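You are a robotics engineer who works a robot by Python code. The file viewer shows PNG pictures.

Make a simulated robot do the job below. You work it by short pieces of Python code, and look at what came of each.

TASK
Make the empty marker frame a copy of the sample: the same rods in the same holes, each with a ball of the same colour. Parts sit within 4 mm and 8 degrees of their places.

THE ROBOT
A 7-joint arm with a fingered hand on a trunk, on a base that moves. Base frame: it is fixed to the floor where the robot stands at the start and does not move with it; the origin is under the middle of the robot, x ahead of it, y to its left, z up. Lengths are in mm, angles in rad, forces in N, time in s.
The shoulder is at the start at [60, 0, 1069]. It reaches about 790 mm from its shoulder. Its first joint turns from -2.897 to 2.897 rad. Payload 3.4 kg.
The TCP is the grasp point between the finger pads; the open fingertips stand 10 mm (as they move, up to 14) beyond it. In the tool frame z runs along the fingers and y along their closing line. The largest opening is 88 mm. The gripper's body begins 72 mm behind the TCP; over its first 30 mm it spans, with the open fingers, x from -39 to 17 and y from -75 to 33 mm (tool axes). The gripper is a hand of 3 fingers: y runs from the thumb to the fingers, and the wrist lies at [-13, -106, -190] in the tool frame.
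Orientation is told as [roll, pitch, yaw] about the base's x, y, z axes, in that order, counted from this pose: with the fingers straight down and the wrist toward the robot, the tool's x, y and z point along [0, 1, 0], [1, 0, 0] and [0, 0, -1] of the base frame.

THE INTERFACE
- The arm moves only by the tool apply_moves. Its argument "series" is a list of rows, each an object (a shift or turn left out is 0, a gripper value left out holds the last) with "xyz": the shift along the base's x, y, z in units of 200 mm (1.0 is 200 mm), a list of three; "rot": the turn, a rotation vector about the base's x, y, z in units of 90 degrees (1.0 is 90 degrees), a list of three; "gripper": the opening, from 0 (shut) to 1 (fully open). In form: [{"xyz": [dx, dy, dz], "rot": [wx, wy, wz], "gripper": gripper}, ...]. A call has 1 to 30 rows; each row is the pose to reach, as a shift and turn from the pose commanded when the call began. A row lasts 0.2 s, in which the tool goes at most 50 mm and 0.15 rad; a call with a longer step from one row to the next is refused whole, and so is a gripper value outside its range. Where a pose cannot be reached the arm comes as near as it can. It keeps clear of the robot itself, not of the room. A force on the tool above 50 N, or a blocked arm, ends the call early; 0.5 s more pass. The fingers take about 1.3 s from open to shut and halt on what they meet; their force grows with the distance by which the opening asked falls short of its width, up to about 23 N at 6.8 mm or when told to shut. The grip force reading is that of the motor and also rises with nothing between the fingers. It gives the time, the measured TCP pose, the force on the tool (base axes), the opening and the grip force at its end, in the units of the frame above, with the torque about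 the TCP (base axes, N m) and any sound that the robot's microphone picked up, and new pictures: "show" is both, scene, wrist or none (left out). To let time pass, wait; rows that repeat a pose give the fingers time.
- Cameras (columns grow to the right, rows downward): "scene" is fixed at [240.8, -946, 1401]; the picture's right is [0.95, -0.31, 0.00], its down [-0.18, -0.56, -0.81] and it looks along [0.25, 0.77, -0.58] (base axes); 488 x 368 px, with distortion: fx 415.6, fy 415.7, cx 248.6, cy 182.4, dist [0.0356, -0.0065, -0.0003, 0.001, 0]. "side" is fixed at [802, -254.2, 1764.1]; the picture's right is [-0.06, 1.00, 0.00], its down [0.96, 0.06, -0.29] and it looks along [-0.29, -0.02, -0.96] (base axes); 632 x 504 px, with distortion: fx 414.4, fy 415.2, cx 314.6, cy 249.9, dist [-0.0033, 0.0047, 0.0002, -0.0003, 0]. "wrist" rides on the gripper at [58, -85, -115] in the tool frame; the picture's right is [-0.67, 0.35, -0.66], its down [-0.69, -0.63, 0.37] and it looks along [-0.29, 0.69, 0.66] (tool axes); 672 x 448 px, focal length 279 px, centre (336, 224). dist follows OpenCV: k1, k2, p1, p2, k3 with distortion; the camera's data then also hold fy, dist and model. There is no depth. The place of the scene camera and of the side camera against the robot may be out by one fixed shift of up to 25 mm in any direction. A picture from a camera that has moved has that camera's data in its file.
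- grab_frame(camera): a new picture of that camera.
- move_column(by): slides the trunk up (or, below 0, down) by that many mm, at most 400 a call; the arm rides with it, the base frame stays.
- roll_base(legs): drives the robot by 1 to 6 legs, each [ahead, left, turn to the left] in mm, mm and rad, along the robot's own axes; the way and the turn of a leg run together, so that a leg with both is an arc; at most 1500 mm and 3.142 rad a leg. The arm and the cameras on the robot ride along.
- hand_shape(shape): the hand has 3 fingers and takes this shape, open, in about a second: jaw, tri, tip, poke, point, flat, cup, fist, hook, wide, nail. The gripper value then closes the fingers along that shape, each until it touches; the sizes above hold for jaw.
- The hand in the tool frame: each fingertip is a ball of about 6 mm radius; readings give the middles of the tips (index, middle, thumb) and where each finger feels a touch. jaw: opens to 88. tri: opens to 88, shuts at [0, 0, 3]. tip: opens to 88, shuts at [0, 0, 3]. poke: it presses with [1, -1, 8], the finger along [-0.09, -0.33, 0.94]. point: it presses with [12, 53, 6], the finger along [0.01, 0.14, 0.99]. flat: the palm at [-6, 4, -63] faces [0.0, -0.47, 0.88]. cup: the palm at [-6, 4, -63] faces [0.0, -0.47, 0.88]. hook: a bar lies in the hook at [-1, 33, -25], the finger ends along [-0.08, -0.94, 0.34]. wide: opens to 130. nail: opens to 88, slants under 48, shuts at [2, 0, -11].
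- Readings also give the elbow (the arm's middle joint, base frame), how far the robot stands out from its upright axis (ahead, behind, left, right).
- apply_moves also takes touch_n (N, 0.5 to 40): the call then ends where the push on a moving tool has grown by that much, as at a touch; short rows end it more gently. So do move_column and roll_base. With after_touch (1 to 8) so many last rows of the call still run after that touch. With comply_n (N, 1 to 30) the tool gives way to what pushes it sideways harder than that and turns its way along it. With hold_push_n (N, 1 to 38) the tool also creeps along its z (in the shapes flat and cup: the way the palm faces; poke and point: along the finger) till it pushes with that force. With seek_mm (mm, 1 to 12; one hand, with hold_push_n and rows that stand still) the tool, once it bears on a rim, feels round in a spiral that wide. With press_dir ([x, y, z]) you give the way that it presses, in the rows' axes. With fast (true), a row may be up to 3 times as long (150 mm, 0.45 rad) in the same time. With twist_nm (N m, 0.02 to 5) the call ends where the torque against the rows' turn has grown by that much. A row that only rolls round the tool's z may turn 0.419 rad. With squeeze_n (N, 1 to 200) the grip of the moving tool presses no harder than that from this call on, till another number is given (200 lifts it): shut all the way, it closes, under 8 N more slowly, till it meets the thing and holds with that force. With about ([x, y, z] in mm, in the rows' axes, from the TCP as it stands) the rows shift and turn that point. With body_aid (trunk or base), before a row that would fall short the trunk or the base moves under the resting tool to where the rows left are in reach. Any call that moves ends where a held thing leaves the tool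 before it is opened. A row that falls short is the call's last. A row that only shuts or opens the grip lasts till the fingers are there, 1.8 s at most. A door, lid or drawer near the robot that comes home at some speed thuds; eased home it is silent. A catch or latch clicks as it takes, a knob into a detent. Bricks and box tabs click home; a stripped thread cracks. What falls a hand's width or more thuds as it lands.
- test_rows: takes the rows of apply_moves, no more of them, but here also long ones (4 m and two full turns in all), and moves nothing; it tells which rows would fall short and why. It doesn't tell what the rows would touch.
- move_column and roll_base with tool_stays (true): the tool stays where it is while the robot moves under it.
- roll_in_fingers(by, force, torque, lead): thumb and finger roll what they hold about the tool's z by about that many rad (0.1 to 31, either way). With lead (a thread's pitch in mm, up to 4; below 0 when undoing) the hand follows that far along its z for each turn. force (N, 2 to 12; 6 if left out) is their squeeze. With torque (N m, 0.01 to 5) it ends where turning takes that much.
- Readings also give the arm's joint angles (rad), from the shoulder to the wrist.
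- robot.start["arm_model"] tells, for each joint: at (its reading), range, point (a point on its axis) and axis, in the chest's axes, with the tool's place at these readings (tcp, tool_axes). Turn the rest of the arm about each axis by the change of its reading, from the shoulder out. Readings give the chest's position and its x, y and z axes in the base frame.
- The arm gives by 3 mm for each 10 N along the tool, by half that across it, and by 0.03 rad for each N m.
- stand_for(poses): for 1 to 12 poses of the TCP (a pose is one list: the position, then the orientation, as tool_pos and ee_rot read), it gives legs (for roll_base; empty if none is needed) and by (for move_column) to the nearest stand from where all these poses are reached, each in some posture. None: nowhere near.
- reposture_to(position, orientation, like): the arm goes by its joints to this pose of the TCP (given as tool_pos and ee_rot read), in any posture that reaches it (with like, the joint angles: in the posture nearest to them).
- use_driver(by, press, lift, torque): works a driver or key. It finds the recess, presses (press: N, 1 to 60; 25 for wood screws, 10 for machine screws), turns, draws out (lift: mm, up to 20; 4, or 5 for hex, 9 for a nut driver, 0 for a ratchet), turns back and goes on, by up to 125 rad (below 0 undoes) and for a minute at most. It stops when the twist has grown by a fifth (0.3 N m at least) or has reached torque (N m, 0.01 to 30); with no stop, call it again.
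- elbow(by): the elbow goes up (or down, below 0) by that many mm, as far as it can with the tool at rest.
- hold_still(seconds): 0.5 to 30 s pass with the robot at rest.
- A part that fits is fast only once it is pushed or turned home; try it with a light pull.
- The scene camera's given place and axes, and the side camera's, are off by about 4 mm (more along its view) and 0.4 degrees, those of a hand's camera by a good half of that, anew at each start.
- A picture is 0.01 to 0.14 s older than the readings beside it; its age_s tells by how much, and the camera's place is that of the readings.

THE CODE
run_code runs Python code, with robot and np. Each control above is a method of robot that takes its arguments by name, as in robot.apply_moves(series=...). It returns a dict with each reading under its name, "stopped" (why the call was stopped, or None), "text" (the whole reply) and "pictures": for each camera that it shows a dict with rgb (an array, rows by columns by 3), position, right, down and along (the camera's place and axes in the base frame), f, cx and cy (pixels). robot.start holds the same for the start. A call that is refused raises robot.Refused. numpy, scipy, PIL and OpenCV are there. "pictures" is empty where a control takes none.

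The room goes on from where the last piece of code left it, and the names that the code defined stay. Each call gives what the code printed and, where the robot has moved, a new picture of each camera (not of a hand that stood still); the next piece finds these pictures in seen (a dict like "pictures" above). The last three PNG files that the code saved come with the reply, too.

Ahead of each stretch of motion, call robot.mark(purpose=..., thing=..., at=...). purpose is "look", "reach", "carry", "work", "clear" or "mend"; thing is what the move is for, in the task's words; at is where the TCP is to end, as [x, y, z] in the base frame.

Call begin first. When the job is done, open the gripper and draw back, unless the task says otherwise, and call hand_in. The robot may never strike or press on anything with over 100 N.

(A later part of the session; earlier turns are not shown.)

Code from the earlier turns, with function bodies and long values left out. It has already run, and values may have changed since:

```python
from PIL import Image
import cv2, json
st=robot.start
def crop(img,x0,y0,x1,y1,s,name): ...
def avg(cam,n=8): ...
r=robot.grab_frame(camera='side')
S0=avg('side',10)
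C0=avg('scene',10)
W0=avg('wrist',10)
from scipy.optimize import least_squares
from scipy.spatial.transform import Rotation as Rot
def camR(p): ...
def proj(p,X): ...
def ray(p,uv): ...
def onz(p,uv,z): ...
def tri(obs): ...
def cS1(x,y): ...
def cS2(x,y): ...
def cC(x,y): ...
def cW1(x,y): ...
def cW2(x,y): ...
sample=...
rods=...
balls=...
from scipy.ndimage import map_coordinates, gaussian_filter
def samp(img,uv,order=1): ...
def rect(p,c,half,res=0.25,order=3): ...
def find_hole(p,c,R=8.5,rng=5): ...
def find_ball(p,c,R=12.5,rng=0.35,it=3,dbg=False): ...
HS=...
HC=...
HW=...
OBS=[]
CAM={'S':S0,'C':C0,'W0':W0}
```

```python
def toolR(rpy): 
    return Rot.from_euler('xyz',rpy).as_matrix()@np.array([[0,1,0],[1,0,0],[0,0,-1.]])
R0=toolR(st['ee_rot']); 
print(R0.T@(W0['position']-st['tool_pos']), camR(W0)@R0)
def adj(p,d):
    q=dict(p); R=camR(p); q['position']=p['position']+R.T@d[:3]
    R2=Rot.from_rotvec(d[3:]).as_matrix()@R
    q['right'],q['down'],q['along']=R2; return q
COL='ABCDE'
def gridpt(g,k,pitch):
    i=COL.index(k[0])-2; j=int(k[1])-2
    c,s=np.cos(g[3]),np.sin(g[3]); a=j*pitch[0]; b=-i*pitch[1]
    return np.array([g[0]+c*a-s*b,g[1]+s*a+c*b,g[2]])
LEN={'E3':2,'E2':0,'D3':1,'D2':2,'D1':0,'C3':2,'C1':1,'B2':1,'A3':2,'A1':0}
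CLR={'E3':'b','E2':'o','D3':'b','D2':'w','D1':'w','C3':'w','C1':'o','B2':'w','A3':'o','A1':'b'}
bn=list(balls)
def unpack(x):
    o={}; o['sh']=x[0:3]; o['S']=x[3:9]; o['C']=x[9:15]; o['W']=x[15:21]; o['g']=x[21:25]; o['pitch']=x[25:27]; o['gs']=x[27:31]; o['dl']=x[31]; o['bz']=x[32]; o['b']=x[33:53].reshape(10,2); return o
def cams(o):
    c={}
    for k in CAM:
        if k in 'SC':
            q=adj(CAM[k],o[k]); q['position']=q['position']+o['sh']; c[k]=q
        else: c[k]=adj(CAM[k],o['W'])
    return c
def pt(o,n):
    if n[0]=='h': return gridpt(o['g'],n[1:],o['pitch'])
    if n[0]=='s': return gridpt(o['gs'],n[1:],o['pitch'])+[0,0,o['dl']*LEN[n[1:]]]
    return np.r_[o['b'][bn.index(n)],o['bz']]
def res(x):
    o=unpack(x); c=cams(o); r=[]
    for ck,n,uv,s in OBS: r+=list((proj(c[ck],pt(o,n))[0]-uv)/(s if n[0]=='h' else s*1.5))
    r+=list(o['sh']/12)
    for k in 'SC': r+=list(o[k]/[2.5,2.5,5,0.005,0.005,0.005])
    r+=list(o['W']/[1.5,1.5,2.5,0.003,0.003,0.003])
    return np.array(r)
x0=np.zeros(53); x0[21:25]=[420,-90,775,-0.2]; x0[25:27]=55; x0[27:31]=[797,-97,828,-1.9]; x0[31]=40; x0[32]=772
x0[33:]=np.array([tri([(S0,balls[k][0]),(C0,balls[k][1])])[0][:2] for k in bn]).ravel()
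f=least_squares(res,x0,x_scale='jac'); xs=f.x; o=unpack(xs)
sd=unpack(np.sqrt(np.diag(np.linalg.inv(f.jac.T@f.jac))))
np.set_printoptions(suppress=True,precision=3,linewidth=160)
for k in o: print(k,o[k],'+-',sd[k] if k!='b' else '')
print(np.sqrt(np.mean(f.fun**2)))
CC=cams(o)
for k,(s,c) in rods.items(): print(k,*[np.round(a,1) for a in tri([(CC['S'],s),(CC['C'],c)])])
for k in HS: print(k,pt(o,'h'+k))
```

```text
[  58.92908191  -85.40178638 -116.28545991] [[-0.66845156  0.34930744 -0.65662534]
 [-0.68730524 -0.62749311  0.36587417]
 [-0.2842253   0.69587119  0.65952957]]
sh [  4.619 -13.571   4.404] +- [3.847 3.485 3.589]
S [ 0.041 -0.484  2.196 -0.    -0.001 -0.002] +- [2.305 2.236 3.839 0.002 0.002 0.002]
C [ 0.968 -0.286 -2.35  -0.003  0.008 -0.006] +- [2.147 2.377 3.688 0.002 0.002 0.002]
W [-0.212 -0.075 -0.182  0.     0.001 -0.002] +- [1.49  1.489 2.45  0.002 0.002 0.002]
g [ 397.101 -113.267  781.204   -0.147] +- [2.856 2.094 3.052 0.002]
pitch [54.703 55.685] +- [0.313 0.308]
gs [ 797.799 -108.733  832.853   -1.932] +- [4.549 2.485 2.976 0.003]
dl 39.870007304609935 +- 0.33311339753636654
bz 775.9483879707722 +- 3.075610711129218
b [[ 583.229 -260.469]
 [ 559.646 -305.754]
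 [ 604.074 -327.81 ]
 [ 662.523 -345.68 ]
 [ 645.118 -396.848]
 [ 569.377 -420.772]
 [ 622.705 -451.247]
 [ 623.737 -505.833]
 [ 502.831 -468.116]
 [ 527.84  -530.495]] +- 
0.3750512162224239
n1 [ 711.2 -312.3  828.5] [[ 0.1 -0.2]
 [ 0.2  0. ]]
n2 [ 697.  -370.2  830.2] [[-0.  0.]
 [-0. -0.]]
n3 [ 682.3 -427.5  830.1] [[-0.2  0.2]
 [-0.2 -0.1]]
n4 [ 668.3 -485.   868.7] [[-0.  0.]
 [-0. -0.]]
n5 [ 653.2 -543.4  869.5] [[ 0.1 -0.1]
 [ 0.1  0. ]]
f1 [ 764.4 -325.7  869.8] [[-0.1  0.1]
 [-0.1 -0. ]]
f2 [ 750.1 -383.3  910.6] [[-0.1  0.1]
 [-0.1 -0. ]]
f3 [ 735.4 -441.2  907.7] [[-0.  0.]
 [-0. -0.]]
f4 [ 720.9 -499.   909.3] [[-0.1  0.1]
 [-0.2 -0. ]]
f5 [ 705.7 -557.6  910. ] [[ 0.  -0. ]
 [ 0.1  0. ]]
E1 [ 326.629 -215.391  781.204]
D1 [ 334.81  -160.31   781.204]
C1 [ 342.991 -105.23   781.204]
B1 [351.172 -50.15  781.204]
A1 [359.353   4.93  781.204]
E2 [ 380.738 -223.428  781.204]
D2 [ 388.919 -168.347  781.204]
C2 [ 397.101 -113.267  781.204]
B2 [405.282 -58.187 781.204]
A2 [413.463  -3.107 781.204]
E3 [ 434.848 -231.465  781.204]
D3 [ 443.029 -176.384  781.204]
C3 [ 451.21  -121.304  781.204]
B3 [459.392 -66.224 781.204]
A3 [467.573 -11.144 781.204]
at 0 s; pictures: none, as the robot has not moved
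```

```python
crop(S0['rgb'],270,0,540,200,4,'a.png')
crop(C0['rgb'],0,0,200,368,3,'b.png')
crop(W0['rgb'],0,0,450,448,2.4,'c.png')
print(onz(CC['S'],[(135,119),(335,161),(447,186),(630,225),(113,130),(12,375),(22,392),(445,503)],757))
print(onz(CC['C'],[(163,85),(145,365)],757))
print(onz(CC['W0'],[(0,25),(170,213),(330,392)],757))
for yaw in (0,-0.3):
  poses=[[764,-326,870,0,0,yaw],[705,-557,960,0,0,yaw],[705,-557,890,0,0,yaw],[359,5,820,0,0,yaw],[335,-160,820,0,0,yaw],[435,-231,950,0,0,yaw],[467,-11,950,0,0,yaw],[503,-468,776,0,0,yaw],[662,-345,776,0,0,yaw]]
  print(robot.stand_for(poses=poses))
```

```text
[[ 144.276 -811.335  757.   ]
 [ 243.919 -243.47   757.   ]
 [ 301.131   58.681  757.   ]
 [ 384.96   529.529  757.   ]
 [ 182.911 -866.117  757.   ]
 [ 843.187 -971.207  757.   ]
 [ 878.811 -938.164  757.   ]
 [1049.764   27.748  757.   ]]
[[ 397.492  652.249  757.   ]
 [ 194.799 -535.972  757.   ]]
[[ 294.652   73.701  757.   ]
 [ 246.042 -226.454  757.   ]
 [ 182.569 -603.594  757.   ]]
{'stopped': None, 'text': 'legs: [[75.0, -450.0, 0.0]]\nby: 0.0', 'legs': [[75.0, -450.0, 0.0]], 'by': 0.0, 'pictures': {}}
{'stopped': None, 'text': 'legs: [[75.0, -375.0, 0.0]]\nby: 0.0', 'legs': [[75.0, -375.0, 0.0]], 'by': 0.0, 'pictures': {}}
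at 0 s; pictures: scene, wrist, side, a.png, b.png, c.png
```

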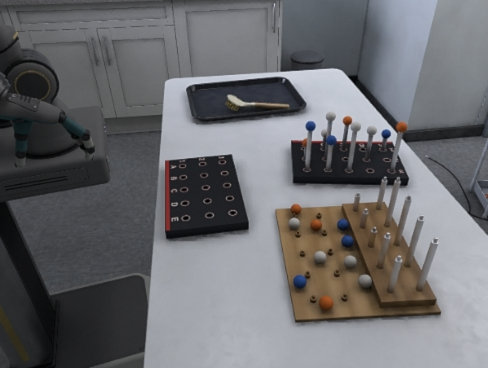

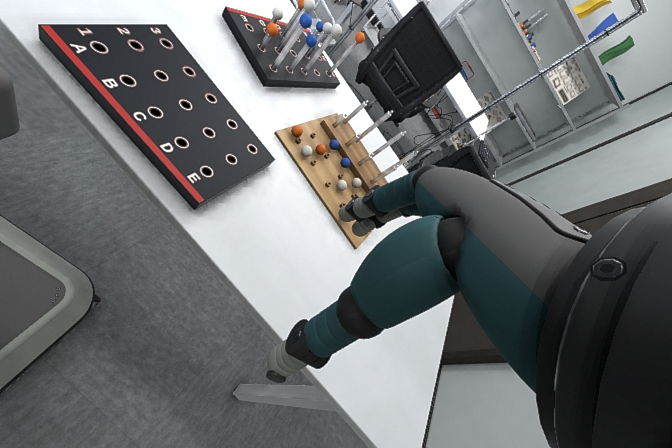

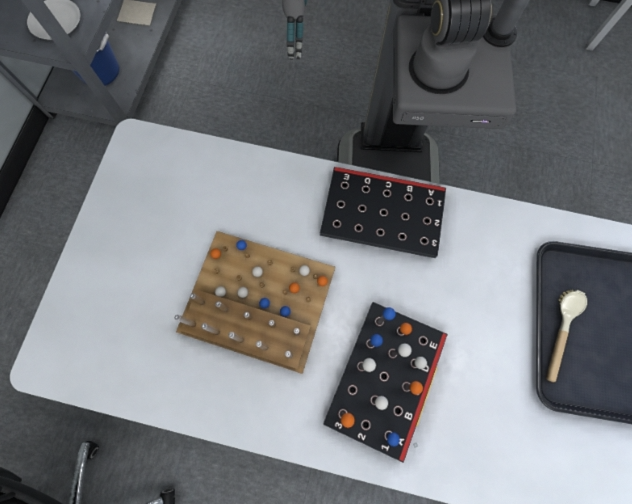

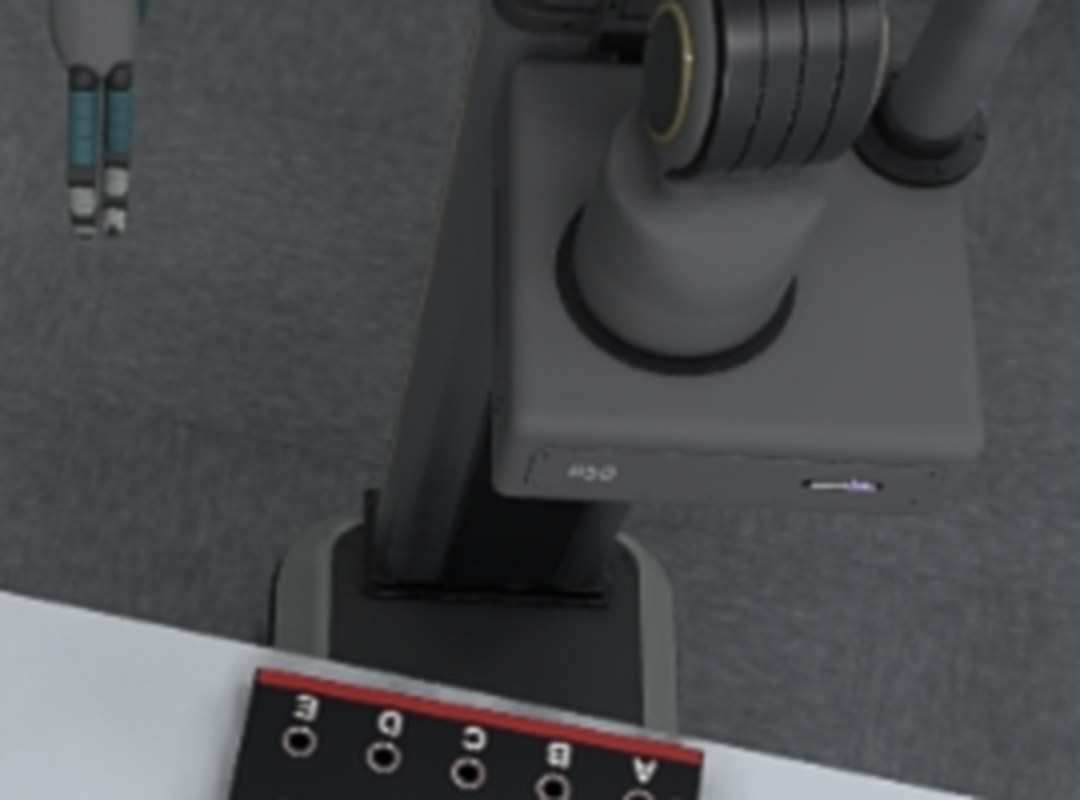

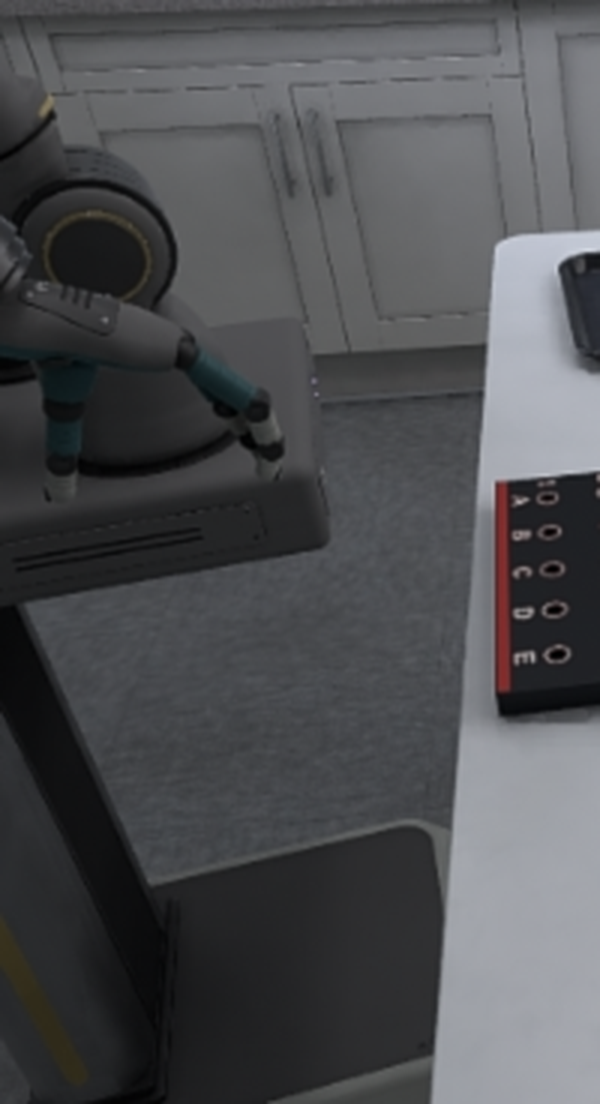

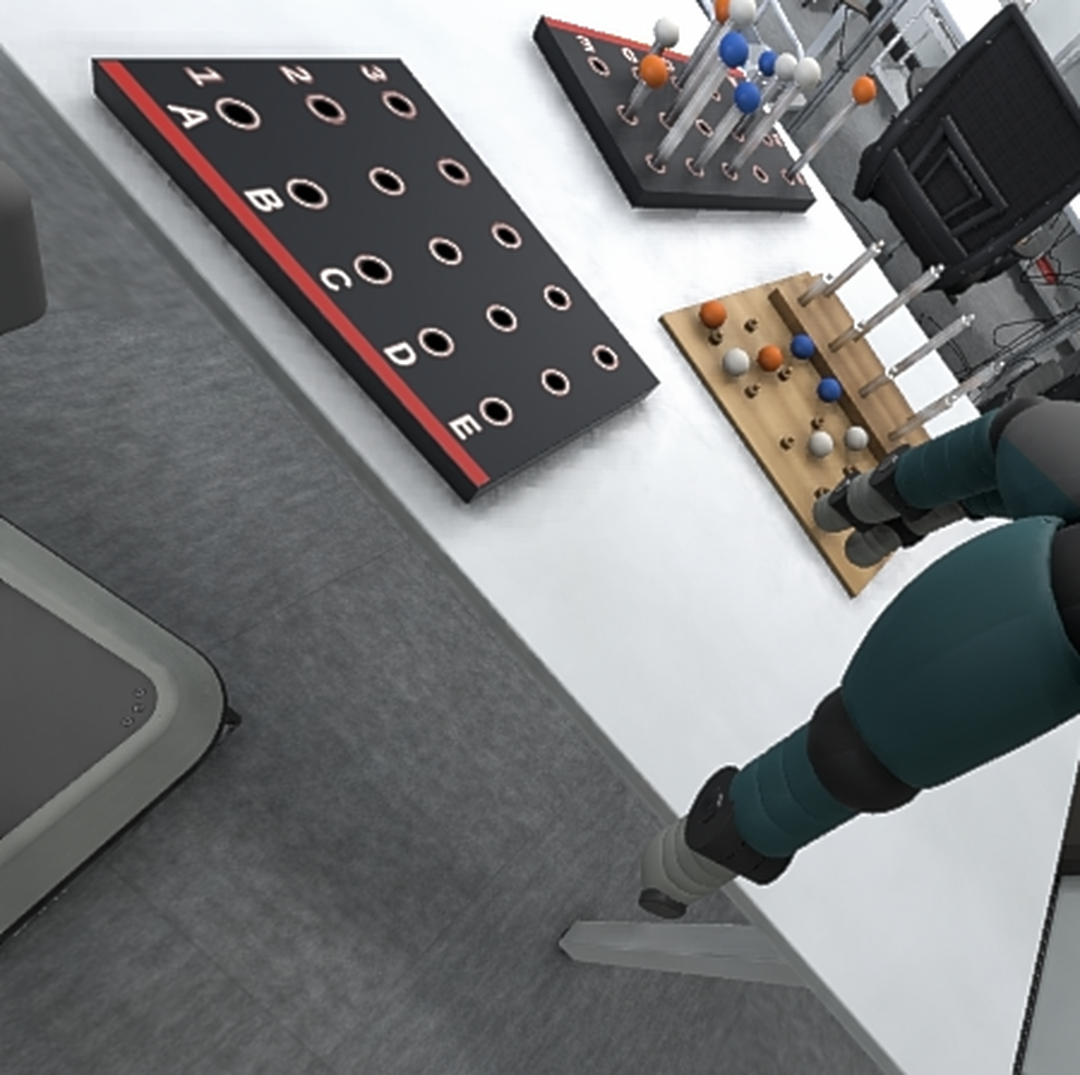

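```python
print('leg foot',onz(CC['W0'],[(562/2.4,940/2.4),(575/2.4,922/2.4),(575/2.4,960/2.4)],0))
print('base corner',onz(CC['W0'],[(228/2.4,700/2.4),(200/2.4,765/2.4),(190/2.4,650/2.4)],80))
print('chest low corner',tri([(CC['S'],(270+497/4,492/4)),(CC['C'],(328/3,543/3))]))
print('chest top corner',tri([(CC['S'],(270+505/4,432/4)),(CC['C'],(316/3,468/3))]))
print('chest left top',tri([(CC['S'],(270+982/4,445/4)),(CC['C'],(302/3,325/3))]))
AM=st['arm_model']
Q0=np.array(AM['at']); RNG=np.array(AM['range']); PT=np.array(AM['point']); AX=np.array(AM['axis']); AX/=np.linalg.norm(AX,axis=1,keepdims=True)
TCP0=np.array(AM['tcp']); TA=np.array(AM['tool_axes']).T
def fk(q,full=False):
    R=np.eye(3); t=np.zeros(3); pts=[]; axs=[]
    for i in range(7):
        pts.append(R@PT[i]+t); axs.append(R@AX[i])
        Ri=Rot.from_rotvec(AX[i]*(q[i]-Q0[i])).as_matrix()
        t=R@(PT[i]-Ri@PT[i])+t; R=R@Ri
    if full: return R@TCP0+t,R@TA,np.array(pts),np.array(axs)
    return R@TCP0+t,R@TA
def ik(p,R,q0,w=0.0):
    def f(q):
        a,B=fk(q); return np.r_[(a-p)/100,Rot.from_matrix(B@R.T).as_rotvec(),0.02*(q-q0)]
    s=least_squares(f,np.clip(q0,RNG[:,0]+0.06,RNG[:,1]-0.06),bounds=(RNG[:,0]+0.05,RNG[:,1]-0.05))
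    return s.x,np.linalg.norm(s.fun[:6])
def tryst(bx,by,hd,cz,targets):
    Rb=Rot.from_euler('z',hd).as_matrix(); q=Q0.copy()
    for nme,p,yaw in targets:
        q,e=ik(Rb.T@(np.array(p)-[bx,by,cz]),Rb.T@toolR([0,0,yaw]),q)
        _,_,pts,_=fk(q,True)
        print(nme,np.round(q,2),round(e,3),'elbow',np.round(Rb@pts[3]+[bx,by,cz]))
T=[('n1',(711,-312,815),-0.25),('f1',(764,-326,900),-0.25),('f5',(705,-557,950),-0.25),('b3',(503,-468,776),-0.25),('E2',(381,-223,810),0.3),('D1',(335,-160,810),0.3),('A1',(359,5,810),0.5),('A3',(467,-11,930),0.5),('E3',(435,-231,930),0.3)]
tryst(100,-330,0,1069,T)
```

```text
leg foot [[ 237.804 -758.028    0.   ]
 [ 267.288 -762.039    0.   ]
 [ 225.416 -794.       0.   ]]
base corner [[ 240.456 -176.403   80.   ]
 [ 171.032 -211.884   80.   ]
 [ 261.581 -103.353   80.   ]]
chest low corner (array([173.072, -97.864, 841.846]), [array([ 0.03, -0.07]), array([0.07, 0.04])])
chest top corner (array([ 179.282, -105.914,  913.882]), [array([ 0.2, -0.5]), array([0.5 , 0.29])])
chest left top (array([171.602, 181.298, 905.077]), [array([-0.84,  1.71]), array([-1.33, -0.9 ])])
n1 [-0.58  0.99 -0.69  1.59  1.21  0.24 -0.55] 0.001 elbow [ 367. -220. 1191.]
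f1 [-0.59  1.05 -0.93  1.3   1.01  0.57 -0.25] 0.001 elbow [ 373. -222. 1181.]
f5 [-0.08  0.87 -0.86  1.33  1.17  0.73 -0.86] 0.001 elbow [ 377. -338. 1219.]
b3 [-0.63  1.15 -1.04  2.35  2.44  0.95 -1.88] 0.002 elbow [ 377. -209. 1159.]
E2 [-1.79  1.   -1.26  2.52  1.64  0.73 -1.04] 0.452 elbow [ 144. -104. 1202.]
D1 [-2.46  1.24 -1.26  2.52  1.37  0.62 -0.1 ] 0.39 elbow [ -12. -148. 1145.]
A1 [-2.43  1.41 -1.28  2.28  1.98  0.65 -0.55] 0.001 elbow [ -12. -136. 1102.]
A3 [-2.08  1.25 -1.61  2.12  1.67  0.89 -0.69] 0.0 elbow [  70.  -98. 1153.]
E3 [-1.91  1.06 -1.84  2.52  1.45  1.06 -1.08] 0.227 elbow [ 119. -109. 1206.]
at 0 s; pictures: none, as the robot has not moved
```

```python
wt=np.array([-13,-106,-190.])
for q4 in (0.1,0.4,0.7,1.0,1.4,1.85,2.2,2.4,2.52):
    q=Q0.copy(); q[3]=q4; a,B,pts,_=fk(q,True); print(q4,round(np.linalg.norm(a+B@wt-PT[1])),np.round(B.T@(pts[5]-a)),np.round(B.T@(pts[6]-a)))
def wd(sh,p,yaw): return np.linalg.norm(np.array(p)+toolR([0,0,yaw])@wt-sh)
pick=[((711,-312,812),-0.25),((682,-427,812),-0.25),((764,-326,850),-0.25),((764,-326,930),-0.25),((750,-383,960),-0.25),((705,-557,960),-0.25),((653,-543,900),-0.25),((503,-468,776),-0.25),((662,-345,776),1.32),((623,-505,776),1.32)]
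hole=[(381,-223,812),(335,-160,812),(359,5,812),(343,-105,880),(405,-58,880),(443,-176,880),(389,-168,930),(435,-231,930),(451,-121,930),(467,-11,930)]
for sh in ([160,-330,1069],[130,-400,1069],[130,-400,1110],[150,-450,1069],[170,-500,1069],[170,-500,1110],[130,-450,1110]):
    print(sh,[round(wd(sh,p,y)) for p,y in pick])
    for y in (-0.25,0.5,1.32): print('   ',y,[round(wd(sh,p,y)) for p in hole])
```

```text
0.1 574 [ -13. -106. -190.] [ -13.  -64. -134.]
0.4 574 [ -13. -106. -190.] [ -13.  -64. -134.]
0.7 560 [ -13. -106. -190.] [ -13.  -64. -134.]
1.0 535 [ -13. -106. -190.] [ -13.  -64. -134.]
1.4 482 [ -13. -106. -190.] [ -13.  -64. -134.]
1.85 401 [ -13. -106. -190.] [ -13.  -64. -134.]
2.2 323 [ -13. -106. -190.] [ -13.  -64. -134.]
2.4 275 [ -13. -106. -190.] [ -13.  -64. -134.]
2.52 245 [ -13. -106. -190.] [ -13.  -64. -134.]
[160, -330, 1069] [451, 430, 499, 501, 492, 495, 436, 287, 513, 540]
    -0.25 [180, 207, 367, 251, 318, 244, 220, 209, 294, 392]
    0.5 [157, 155, 302, 189, 263, 217, 181, 198, 257, 342]
    1.32 [218, 186, 302, 207, 285, 274, 228, 266, 300, 366]
[130, -400, 1069] [490, 451, 536, 538, 521, 497, 437, 291, 531, 534]
    -0.25 [249, 280, 441, 327, 394, 315, 294, 275, 367, 467]
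    0.5 [211, 224, 377, 265, 337, 278, 247, 248, 323, 415]
    1.32 [257, 243, 375, 275, 352, 322, 280, 302, 356, 433]
[130, -400, 1110] [498, 459, 540, 535, 517, 492, 437, 308, 540, 543]
    -0.25 [263, 293, 450, 329, 396, 318, 290, 270, 363, 464]
    0.5 [228, 239, 386, 268, 340, 281, 242, 243, 319, 412]
    1.32 [270, 257, 384, 278, 354, 324, 276, 298, 353, 430]
[150, -450, 1069] [484, 433, 527, 529, 507, 466, 405, 268, 509, 497]
    -0.25 [279, 321, 484, 369, 432, 343, 328, 298, 398, 502]
    0.5 [229, 257, 417, 302, 370, 296, 272, 258, 346, 444]
    1.32 [258, 260, 406, 299, 374, 326, 290, 298, 367, 453]
[170, -500, 1069] [484, 421, 524, 525, 498, 439, 379, 253, 492, 465]
    -0.25 [316, 365, 529, 414, 474, 377, 367, 328, 433, 540]
    0.5 [257, 296, 459, 344, 408, 321, 305, 278, 375, 478]
    1.32 [270, 287, 441, 330, 402, 339, 310, 304, 386, 479]
[170, -500, 1110] [492, 429, 528, 523, 493, 433, 379, 273, 502, 475]
    -0.25 [327, 374, 536, 416, 475, 379, 364, 324, 430, 538]
    0.5 [271, 308, 467, 346, 410, 324, 301, 273, 372, 476]
    1.32 [283, 299, 449, 332, 404, 341, 306, 300, 382, 477]
[130, -450, 1110] [510, 460, 550, 546, 522, 480, 425, 303, 538, 526]
    -0.25 [301, 337, 496, 376, 441, 357, 333, 306, 405, 508]
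    0.5 [256, 278, 431, 312, 382, 312, 279, 269, 355, 452]
    1.32 [287, 287, 424, 314, 390, 346, 302, 313, 380, 464]
at 0 s; pictures: none, as the robot has not moved
```

```python
LOG=[]
def show(r,keys=('stopped','clock','tool_pos','ee_rot','ft_force','ft_torque','finger_gap','grasp_force','fingertips')):
    print(r['text'].replace('\n',' | ') if keys is None else ' | '.join(f"{k}: {r.get(k)}" for k in keys))
robot.mark(purpose='reach',thing='short rod',at=[204,-773,1060])
r=robot.roll_base(legs=[[80,-430,0]])
last=r; show(r,None)
```

```text
clock: 2.8 | tool_pos: [205.5, -774.2, 1059.8] | ee_rot: [0.0, -0.001, -0.001] | ft_force: [0.6, 0.9, 0.0] | ft_torque: [0.02, -0.04, 0.0] | finger_gap: 87.8 | grasp_force: 0.0 | shape: jaw | fingertips: [[4.7, 49.3, 2.0], [-9.0, 49.9, 3.3], [0.1, -50.3, 1.1]] | joint angles: [-0.194, -0.407, -1.653, 1.845, 0.255, 1.208, -1.564] | elbow: [44.2, -485.7, 1305.8] | trunk travel left (down, up): [-542.0, 48.0] | robot x, y, heading: [82.9, -432.5, 0.001] | stands out: [247.0, 248.0, 266.0, 391.0] | chest position: [79.3, -431.6, 1068.6] | chest axes: [[1.0, 0.0013, 0.0011], [-0.0013, 1.0, -0.0003], [-0.0011, 0.0003, 1.0]]
at 3 s; pictures: scene, wrist, side
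```

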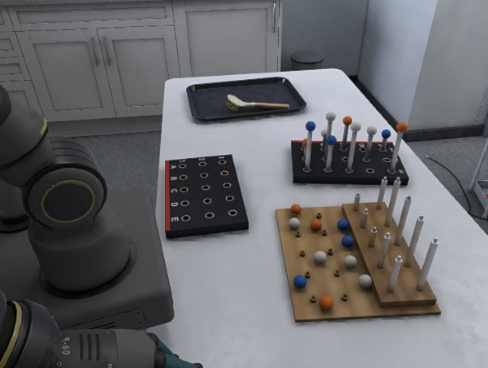

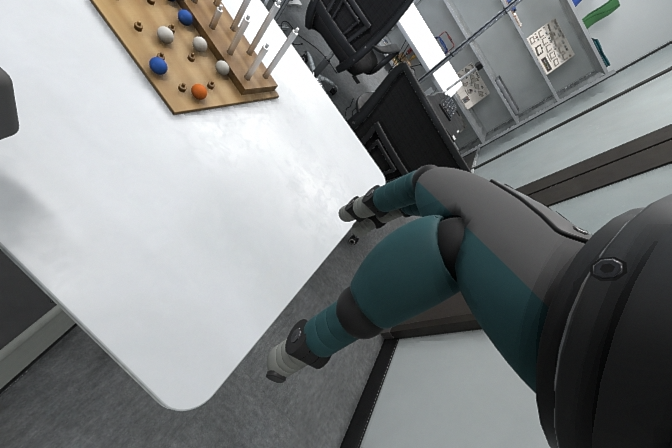

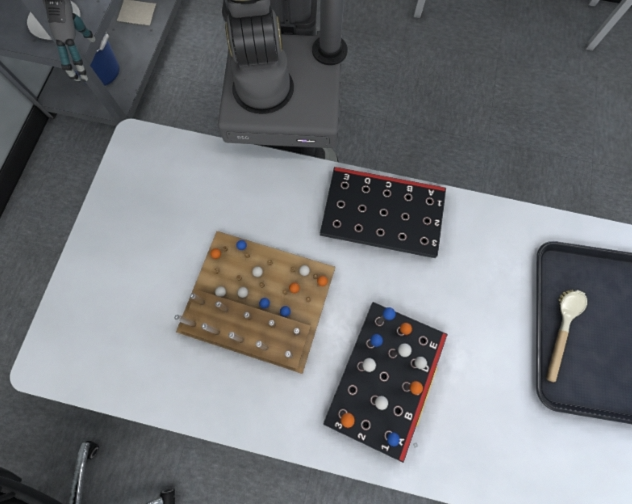

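```python
W1=avg('wrist',6); CAM['W1']=W1
from scipy.interpolate import CubicSpline, PchipInterpolator
cmd={'p':np.array(last['tool_pos'],float),'R':toolR(last['ee_rot']),'g':1.0}
def mkrows(wps,v=45,w=0.13,ease=True,rad=25,vend=None):
    """wps: list of (pos,R or None,grip or None). Corners rounded; speed in mm per row."""
    Ps=[cmd['p'].copy()]; Rs=[cmd['R']]; Gs=[cmd['g']]
    for p,R,g in wps:
        Ps.append(np.array(p,float)); Rs.append(Rs[-1] if R is None else R); Gs.append(Gs[-1] if g is None else g)
    rv=[Rot.from_matrix(R@cmd['R'].T).as_rotvec() for R in Rs]
    Y=np.c_[np.array(Ps),np.array(rv),np.array(Gs)]
    # dense polyline with rounded corners
    D=[Y[0]]
    for i in range(1,len(Y)-1):
        a,b,c=Y[i-1],Y[i],Y[i+1]; la=np.linalg.norm((b-a)[:3]); lc=np.linalg.norm((c-b)[:3])
        rr=rad[i-1] if hasattr(rad,'__len__') else rad
        s=b+(a-b)*min(0.5,rr/max(la,1e-6)); e=b+(c-b)*min(0.5,rr/max(lc,1e-6))
        D+=list(np.linspace(D[-1],s,20)[1:])
        for t in np.linspace(0,1,15)[1:]: D.append((1-t)**2*s+2*t*(1-t)*b+t*t*e)
    D+=list(np.linspace(D[-1],Y[-1],20)[1:]); D=np.array(D)
    dp=np.linalg.norm(np.diff(D[:,:3],axis=0),axis=1); dr=np.linalg.norm(np.diff(D[:,3:6],axis=0),axis=1)
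    s=np.r_[0,np.cumsum(np.maximum(np.maximum(dp/v,dr/w),1e-7))]; L=s[-1]
    if ease and L>1.0:
        n=int(np.ceil(L+1.6)); sp=np.ones(n); sp[0]=0.45; sp[-1]=0.3
        if n>3: sp[1]=0.85; sp[-2]=0.75
        u=np.cumsum(sp)/sp.sum()*L
    else:
        n=max(1,int(np.ceil(L-1e-6))); u=np.arange(1,n+1)/n*L
    Z=np.stack([np.interp(u,s,D[:,k]) for k in range(7)],1)
    rows=[{'xyz':list(map(float,(z[:3]-cmd['p'])/200)),'rot':list(map(float,z[3:6]/(np.pi/2))),'gripper':float(np.clip(z[6],0,1))} for z in Z]
    return rows,(Ps[-1],Rs[-1],Gs[-1])
def send(rows,end,**kw):
    global last
    r=robot.apply_moves(series=rows,**kw); last=r
    if r['stopped'] is None: cmd['p'],cmd['R'],cmd['g']=np.array(end[0],float),end[1],end[2]
    else: cmd['p'],cmd['R'],cmd['g']=np.array(r['tool_pos'],float),toolR(r['ee_rot']),end[2]
    LOG.append({k:v for k,v in r.items() if k!='pictures'})
    return r
def go(wps,v=45,w=0.13,ease=True,rad=25,**kw):
    rows,end=mkrows(wps,v,w,ease,rad); return send(rows,end,**kw)
def test(wps):
    rows=[]; R=cmd['R']
    for p,Rn,g in wps:
        R=R if Rn is None else Rn
        rows.append({'xyz':list(map(float,(np.array(p)-cmd['p'])/200)),'rot':list(map(float,Rot.from_matrix(R@cmd['R'].T).as_rotvec()/(np.pi/2)))})
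    print(robot.test_rows(series=rows)['text'])
RY=lambda y:toolR([0,0,y])
test([((420,-620,1020),RY(-0.12),None),((600,-420,950),RY(-0.25),None),((711,-312,870),None,None),((711,-312,812),None,None),((711,-312,870),None,None),((359,5,870),None,None),((359,5,812),None,None),((359,5,870),None,None),((697,-370,870),None,None),((335,-160,870),None,None),((335,-160,812),None,None),((381,-223,812),None,None)])
```

```text
every row is in reach
fingertips at the last pose, as now bent (base frame): [[431.0, -231.0, 810.0], [428.0, -245.0, 809.0], [333.0, -212.0, 811.0]]
at 3 s; pictures: scene, wrist, side
```

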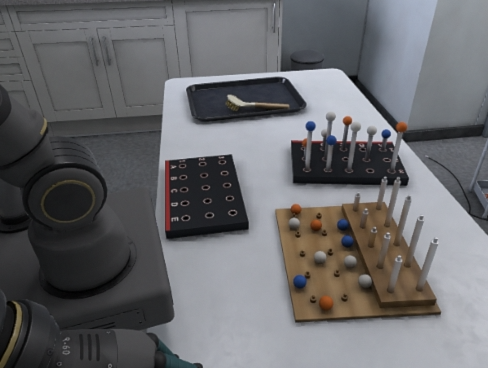

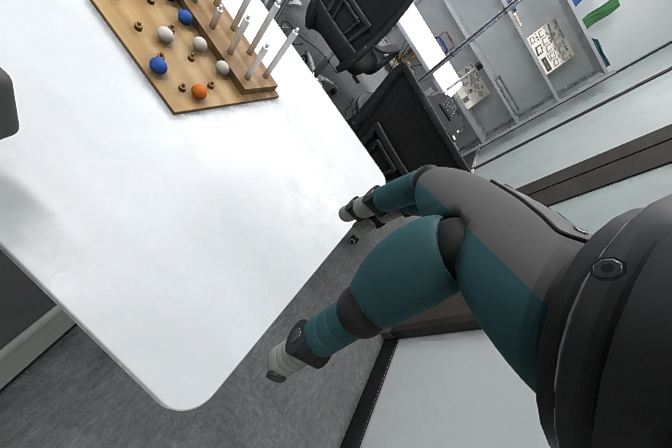

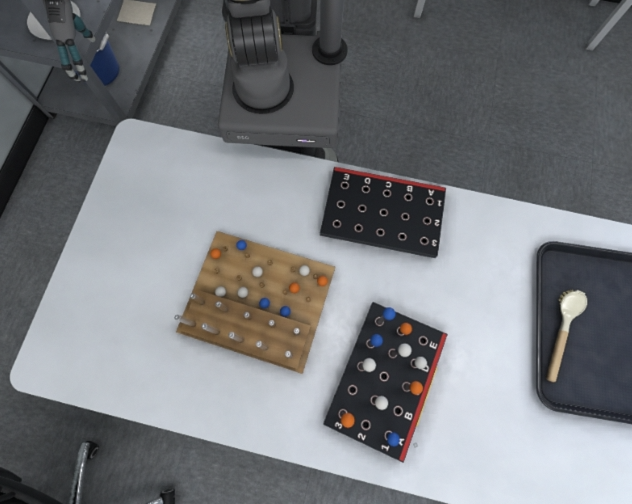

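```python
YAW=-0.25
robot.mark(purpose='reach',thing='short rod',at=[711,-312,812])
r=go([((420,-660,1010),RY(-0.12),0.7),((585,-460,925),RY(YAW),0.34)],rad=120)
show(r,None)
W2=avg('wrist',6); CAM['W2']=W2
Image.fromarray(W2['rgb'].astype(np.uint8)).resize((1344,896),Image.LANCZOS).save('a.png')
C2=avg('scene',4)
uv=proj(CC['C'],r['tool_pos'])[0]; crop(C2['rgb'],int(uv[0])-90,int(uv[1])-110,int(uv[0])+70,int(uv[1])+30,6,'b.png')
```

```text
clock: 6.6 | tool_pos: [584.7, -460.4, 924.2] | ee_rot: [-0.001, -0.005, -0.243] | ft_force: [0.1, 0.5, -0.4] | ft_torque: [0.0, -0.01, 0.02] | finger_gap: 28.9 | grasp_force: 0.1 | shape: jaw | fingertips: [[4.5, 20.5, 2.9], [-9.2, 20.3, 3.2], [0.6, -22.0, 3.0]] | joint angles: [-0.515, 0.293, -0.602, 2.122, 0.18, 0.14, 0.061] | elbow: [238.4, -396.0, 1309.4] | joints allow a turn about the tool's z of: [2.967, 0.0] | trunk travel left (down, up): [-542.0, 48.0] | robot x, y, heading: [82.8, -432.3, 0.001] | stands out: [554.0, 248.0, 266.0, 266.0] | chest position: [79.8, -431.8, 1069.1] | chest axes: [[1.0, 0.0013, 0.0003], [-0.0013, 1.0, -0.0006], [-0.0003, 0.0006, 1.0]]
at 7 s; pictures: scene, wrist, side, a.png, b.png
```

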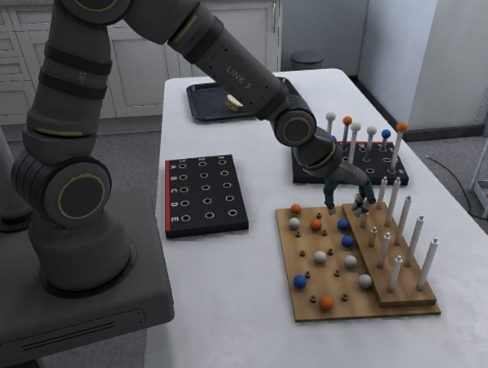

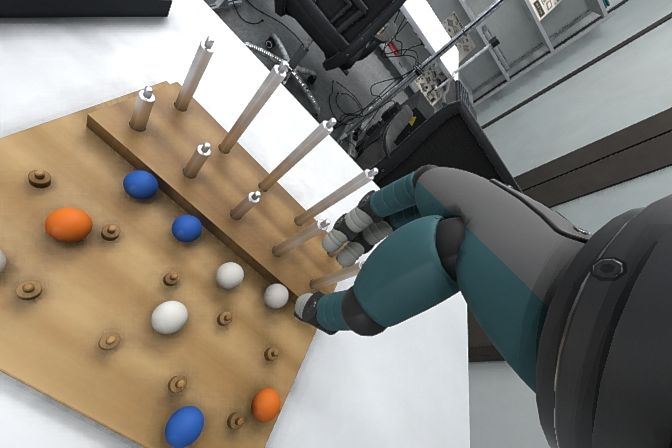

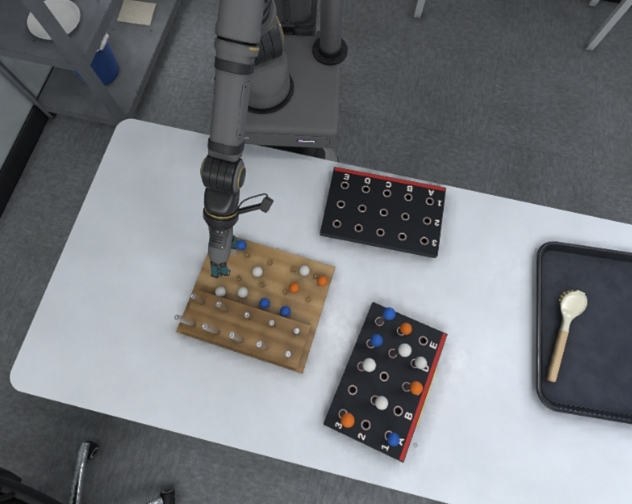

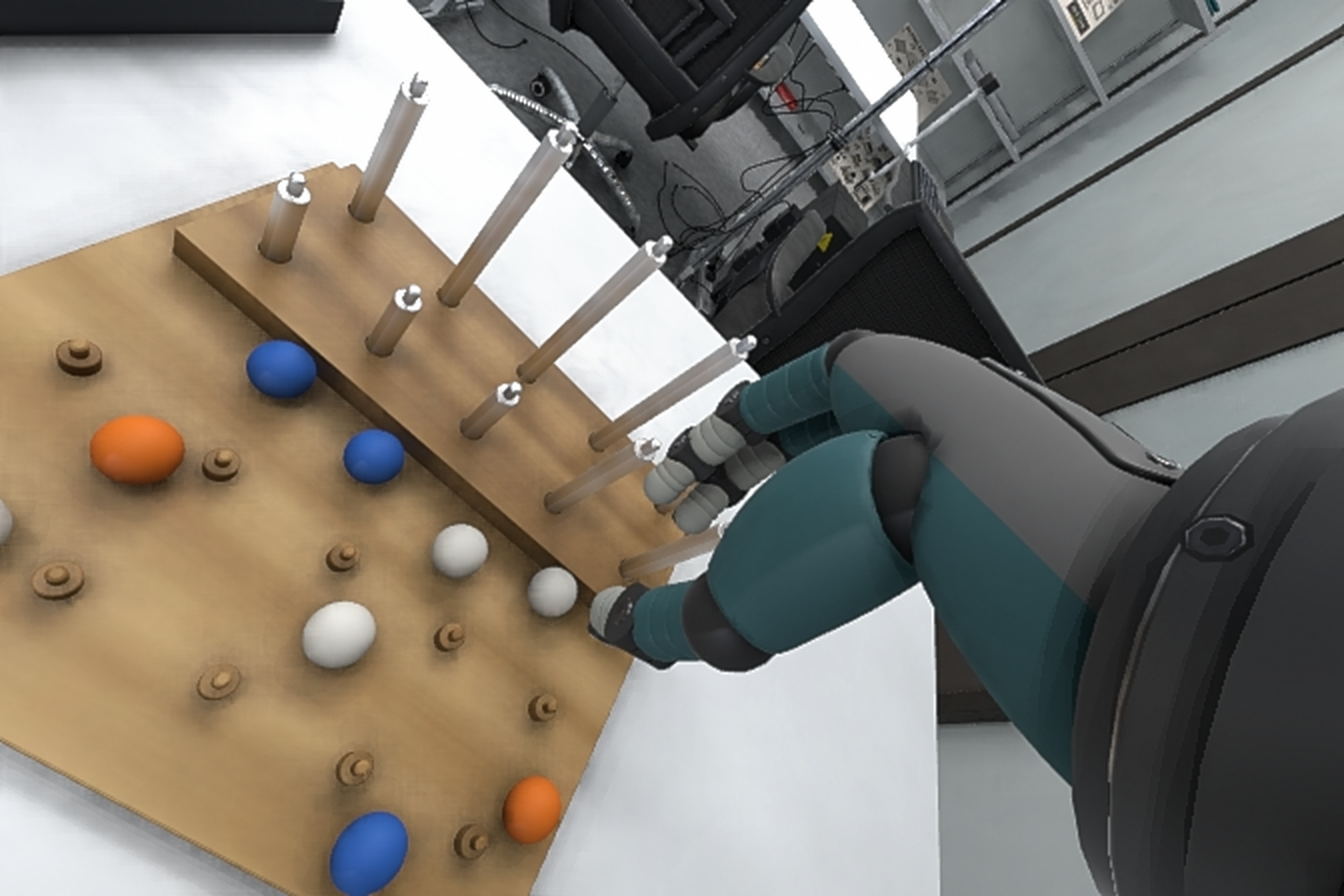

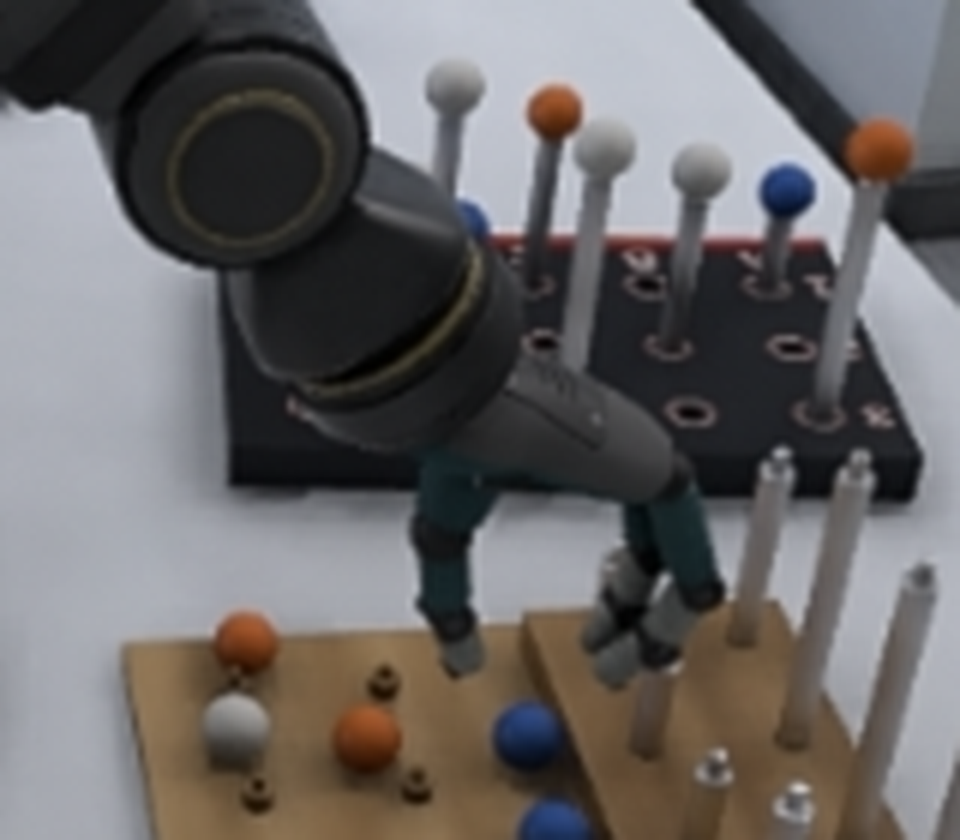

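```python
def curcams(): return cams(o)
CC=cams(o)
def add_balls(ck,names,thr=0.6,verbose=True):
    p=adj(CAM[ck],o['W'])
    for n in names:
        X=pt(o,n); uv=proj(p,X)[0]
        if not(15<uv[0]<657 and 15<uv[1]<433): continue
        u,a,inl=find_ball(p,X,rng=0.45,it=4)
        Rr=np.sin(a)*np.linalg.norm(X-p['position'])
        if verbose: print(ck,n,np.round(uv,1),np.round(u-uv,2),'R',round(Rr,2),round(inl,2))
        if inl>thr and abs(Rr-12.5)<1: OBS.append((ck,n,u,0.2))
add_balls('W1',bn); add_balls('W2',bn)
f=least_squares(res,xs,x_scale='jac'); xs=f.x; o=unpack(xs)
sd=unpack(np.sqrt(np.diag(np.linalg.inv(f.jac.T@f.jac))))
for k in o: print(k,o[k],'+-',sd[k] if k!='b' else '')
print(np.sqrt(np.mean(f.fun**2))); CC=cams(o)
for ck,n,uv,s in OBS:
    if ck in('W1','W2'): print(ck,n,np.round(proj(CC[ck],pt(o,n))[0]-uv,2),end='; ')
print()
Rt=toolR(last['ee_rot']); Pt=np.array(last['tool_pos']); uv0=proj(CAM['C'],Pt)[0]
def ontool(p,uv,xt):
    d=Rt.T@ray(p,uv)[0]; c=Rt.T@(p['position']-Pt); return c+d*(xt-c[0])/d[0]
Cold=adj(CAM['C'],np.zeros(6))
```

```text
W1 b2 [184.9  15.2] [0.46 2.63] R 12.77 0.85
W1 w2 [164.9  32. ] [0.73 3.16] R 12.88 0.81
W1 w3 [199.6  41.7] [0.45 2.58] R 12.68 0.96
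W1 w4 [222.2  65.5] [0.22 2.31] R 12.84 0.92
W1 b3 [157.8  63.2] [0.66 2.73] R 12.75 0.92
W1 o3 [198.9  89.9] [0.36 2.04] R 12.72 0.9
W2 o2 [ 62.4 226.5] [ 7.19 -1.4 ] R 12.75 0.85
W2 b1 [137.  185.2] [ 4.21 -0.27] R 12.79 1.0
W2 b2 [183.5 229.9] [ 3.88 -1.31] R 12.72 0.94
W2 w2 [164.8 319.3] [ 5.15 -2.36] R 12.62 1.0
W2 w3 [226.8 276.5] [ 3.49 -1.5 ] R 12.4 0.99
W2 w4 [274.1 297.9] [ 2.39 -2.06] R 12.63 1.0
W2 b3 [180.2 432.1] [ 4.79 -5.85] R 12.71 0.99
W2 o3 [263.9 410.2] [ 2.1  -5.38] R 12.72 0.64
sh [  7.942 -21.171   3.549] +- [2.658 2.677 3.316]
S [-0.451  1.858 -2.95   0.001 -0.005 -0.007] +- [2.149 2.127 2.758 0.002 0.002 0.001]
C [-1.407  0.638 -3.457 -0.005  0.004 -0.01 ] +- [2.056 2.186 2.947 0.001 0.001 0.001]
W [ 1.27   0.363  3.02   0.003  0.001 -0.008] +- [1.353 1.377 2.013 0.001 0.001 0.001]
g [ 403.579 -114.923  777.065   -0.154] +- [1.732 1.302 1.972 0.001]
pitch [55.138 56.176] +- [0.084 0.059]
gs [ 807.175 -113.031  829.426   -1.937] +- [1.764 1.324 2.08  0.002]
dl 39.99512794986474 +- 0.24823711568571674
bz 770.9020156353879 +- 1.9295802892200224
b [[ 590.5   -264.233]
 [ 566.271 -309.803]
 [ 610.798 -332.124]
 [ 669.353 -350.346]
 [ 651.819 -402.045]
 [ 574.929 -426.17 ]
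 [ 628.644 -457.091]
 [ 629.496 -511.791]
 [ 508.006 -472.867]
 [ 533.291 -535.248]] +- 
0.5220871688008147
W1 b2 [ 0.21 -0.19]; W1 w2 [ 0.08 -0.29]; W1 w3 [ 0.28 -0.07]; W1 w4 [ 0.4 -0.1]; W1 b3 [ 0.11 -0.14]; W1 o3 [ 0.21 -0.1 ]; W2 o2 [0.05 0.01]; W2 b1 [ 0.15 -0.03]; W2 b2 [-0.02  0.11]; W2 w2 [-0.02 -0.09]; W2 w3 [-0.2  -0.05]; W2 w4 [-0.19  0.08]; W2 b3 [0.03 0.05]; W2 o3 [0.17 0.23];
at 7 s; pictures: none, as the robot has not moved
```

```python
def overlay(p,img,box,s,pts=(),lines=(),name='a.png'):
    x0,y0,x1,y1=map(int,box)
    im=np.array(Image.fromarray(np.clip(img,0,255).astype(np.uint8)).crop((x0,y0,x1,y1)).resize((int((x1-x0)*s),int((y1-y0)*s)),Image.LANCZOS))
    T=lambda X:(proj(p,X)-[x0,y0])*s-0.5
    for L,c in lines: cv2.polylines(im,[np.round(T(L)*16).astype(np.int32)],False,c,1,cv2.LINE_AA,4)
    for X,c in pts:
        u=T(X)[0]; cv2.drawMarker(im,(int(round(u[0])),int(round(u[1]))),c,cv2.MARKER_CROSS,9,1)
    Image.fromarray(im).save(name)
tw=lambda v:Pt+np.atleast_2d(v)@Rt.T
L=[(tw([[-9,y,-110],[-9,y,10]]),(255,255,0) if y==0 else (0,255,255)) for y in range(-60,61,20)]+[(tw([[-9,-60,z],[-9,60,z]]),(255,255,0) if z==0 else (0,255,255)) for z in range(-100,1,20)]
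uv=proj(CC['C'],Pt)[0]
overlay(CC['C'],C2['rgb'],(uv[0]-55,uv[1]-75,uv[0]+50,uv[1]+15),10,[(tw(t),(255,0,0)) for t in last['fingertips']],L,'a.png')
overlay(CC['W2'],W2['rgb'],(280,150,480,350),5,[(tw(t),(255,0,0)) for t in last['fingertips']],[],'b.png')
crop(W2['rgb'],115,25,345,235,5,'c.png')
```

```text
at 7 s; pictures: a.png, b.png, c.png
```

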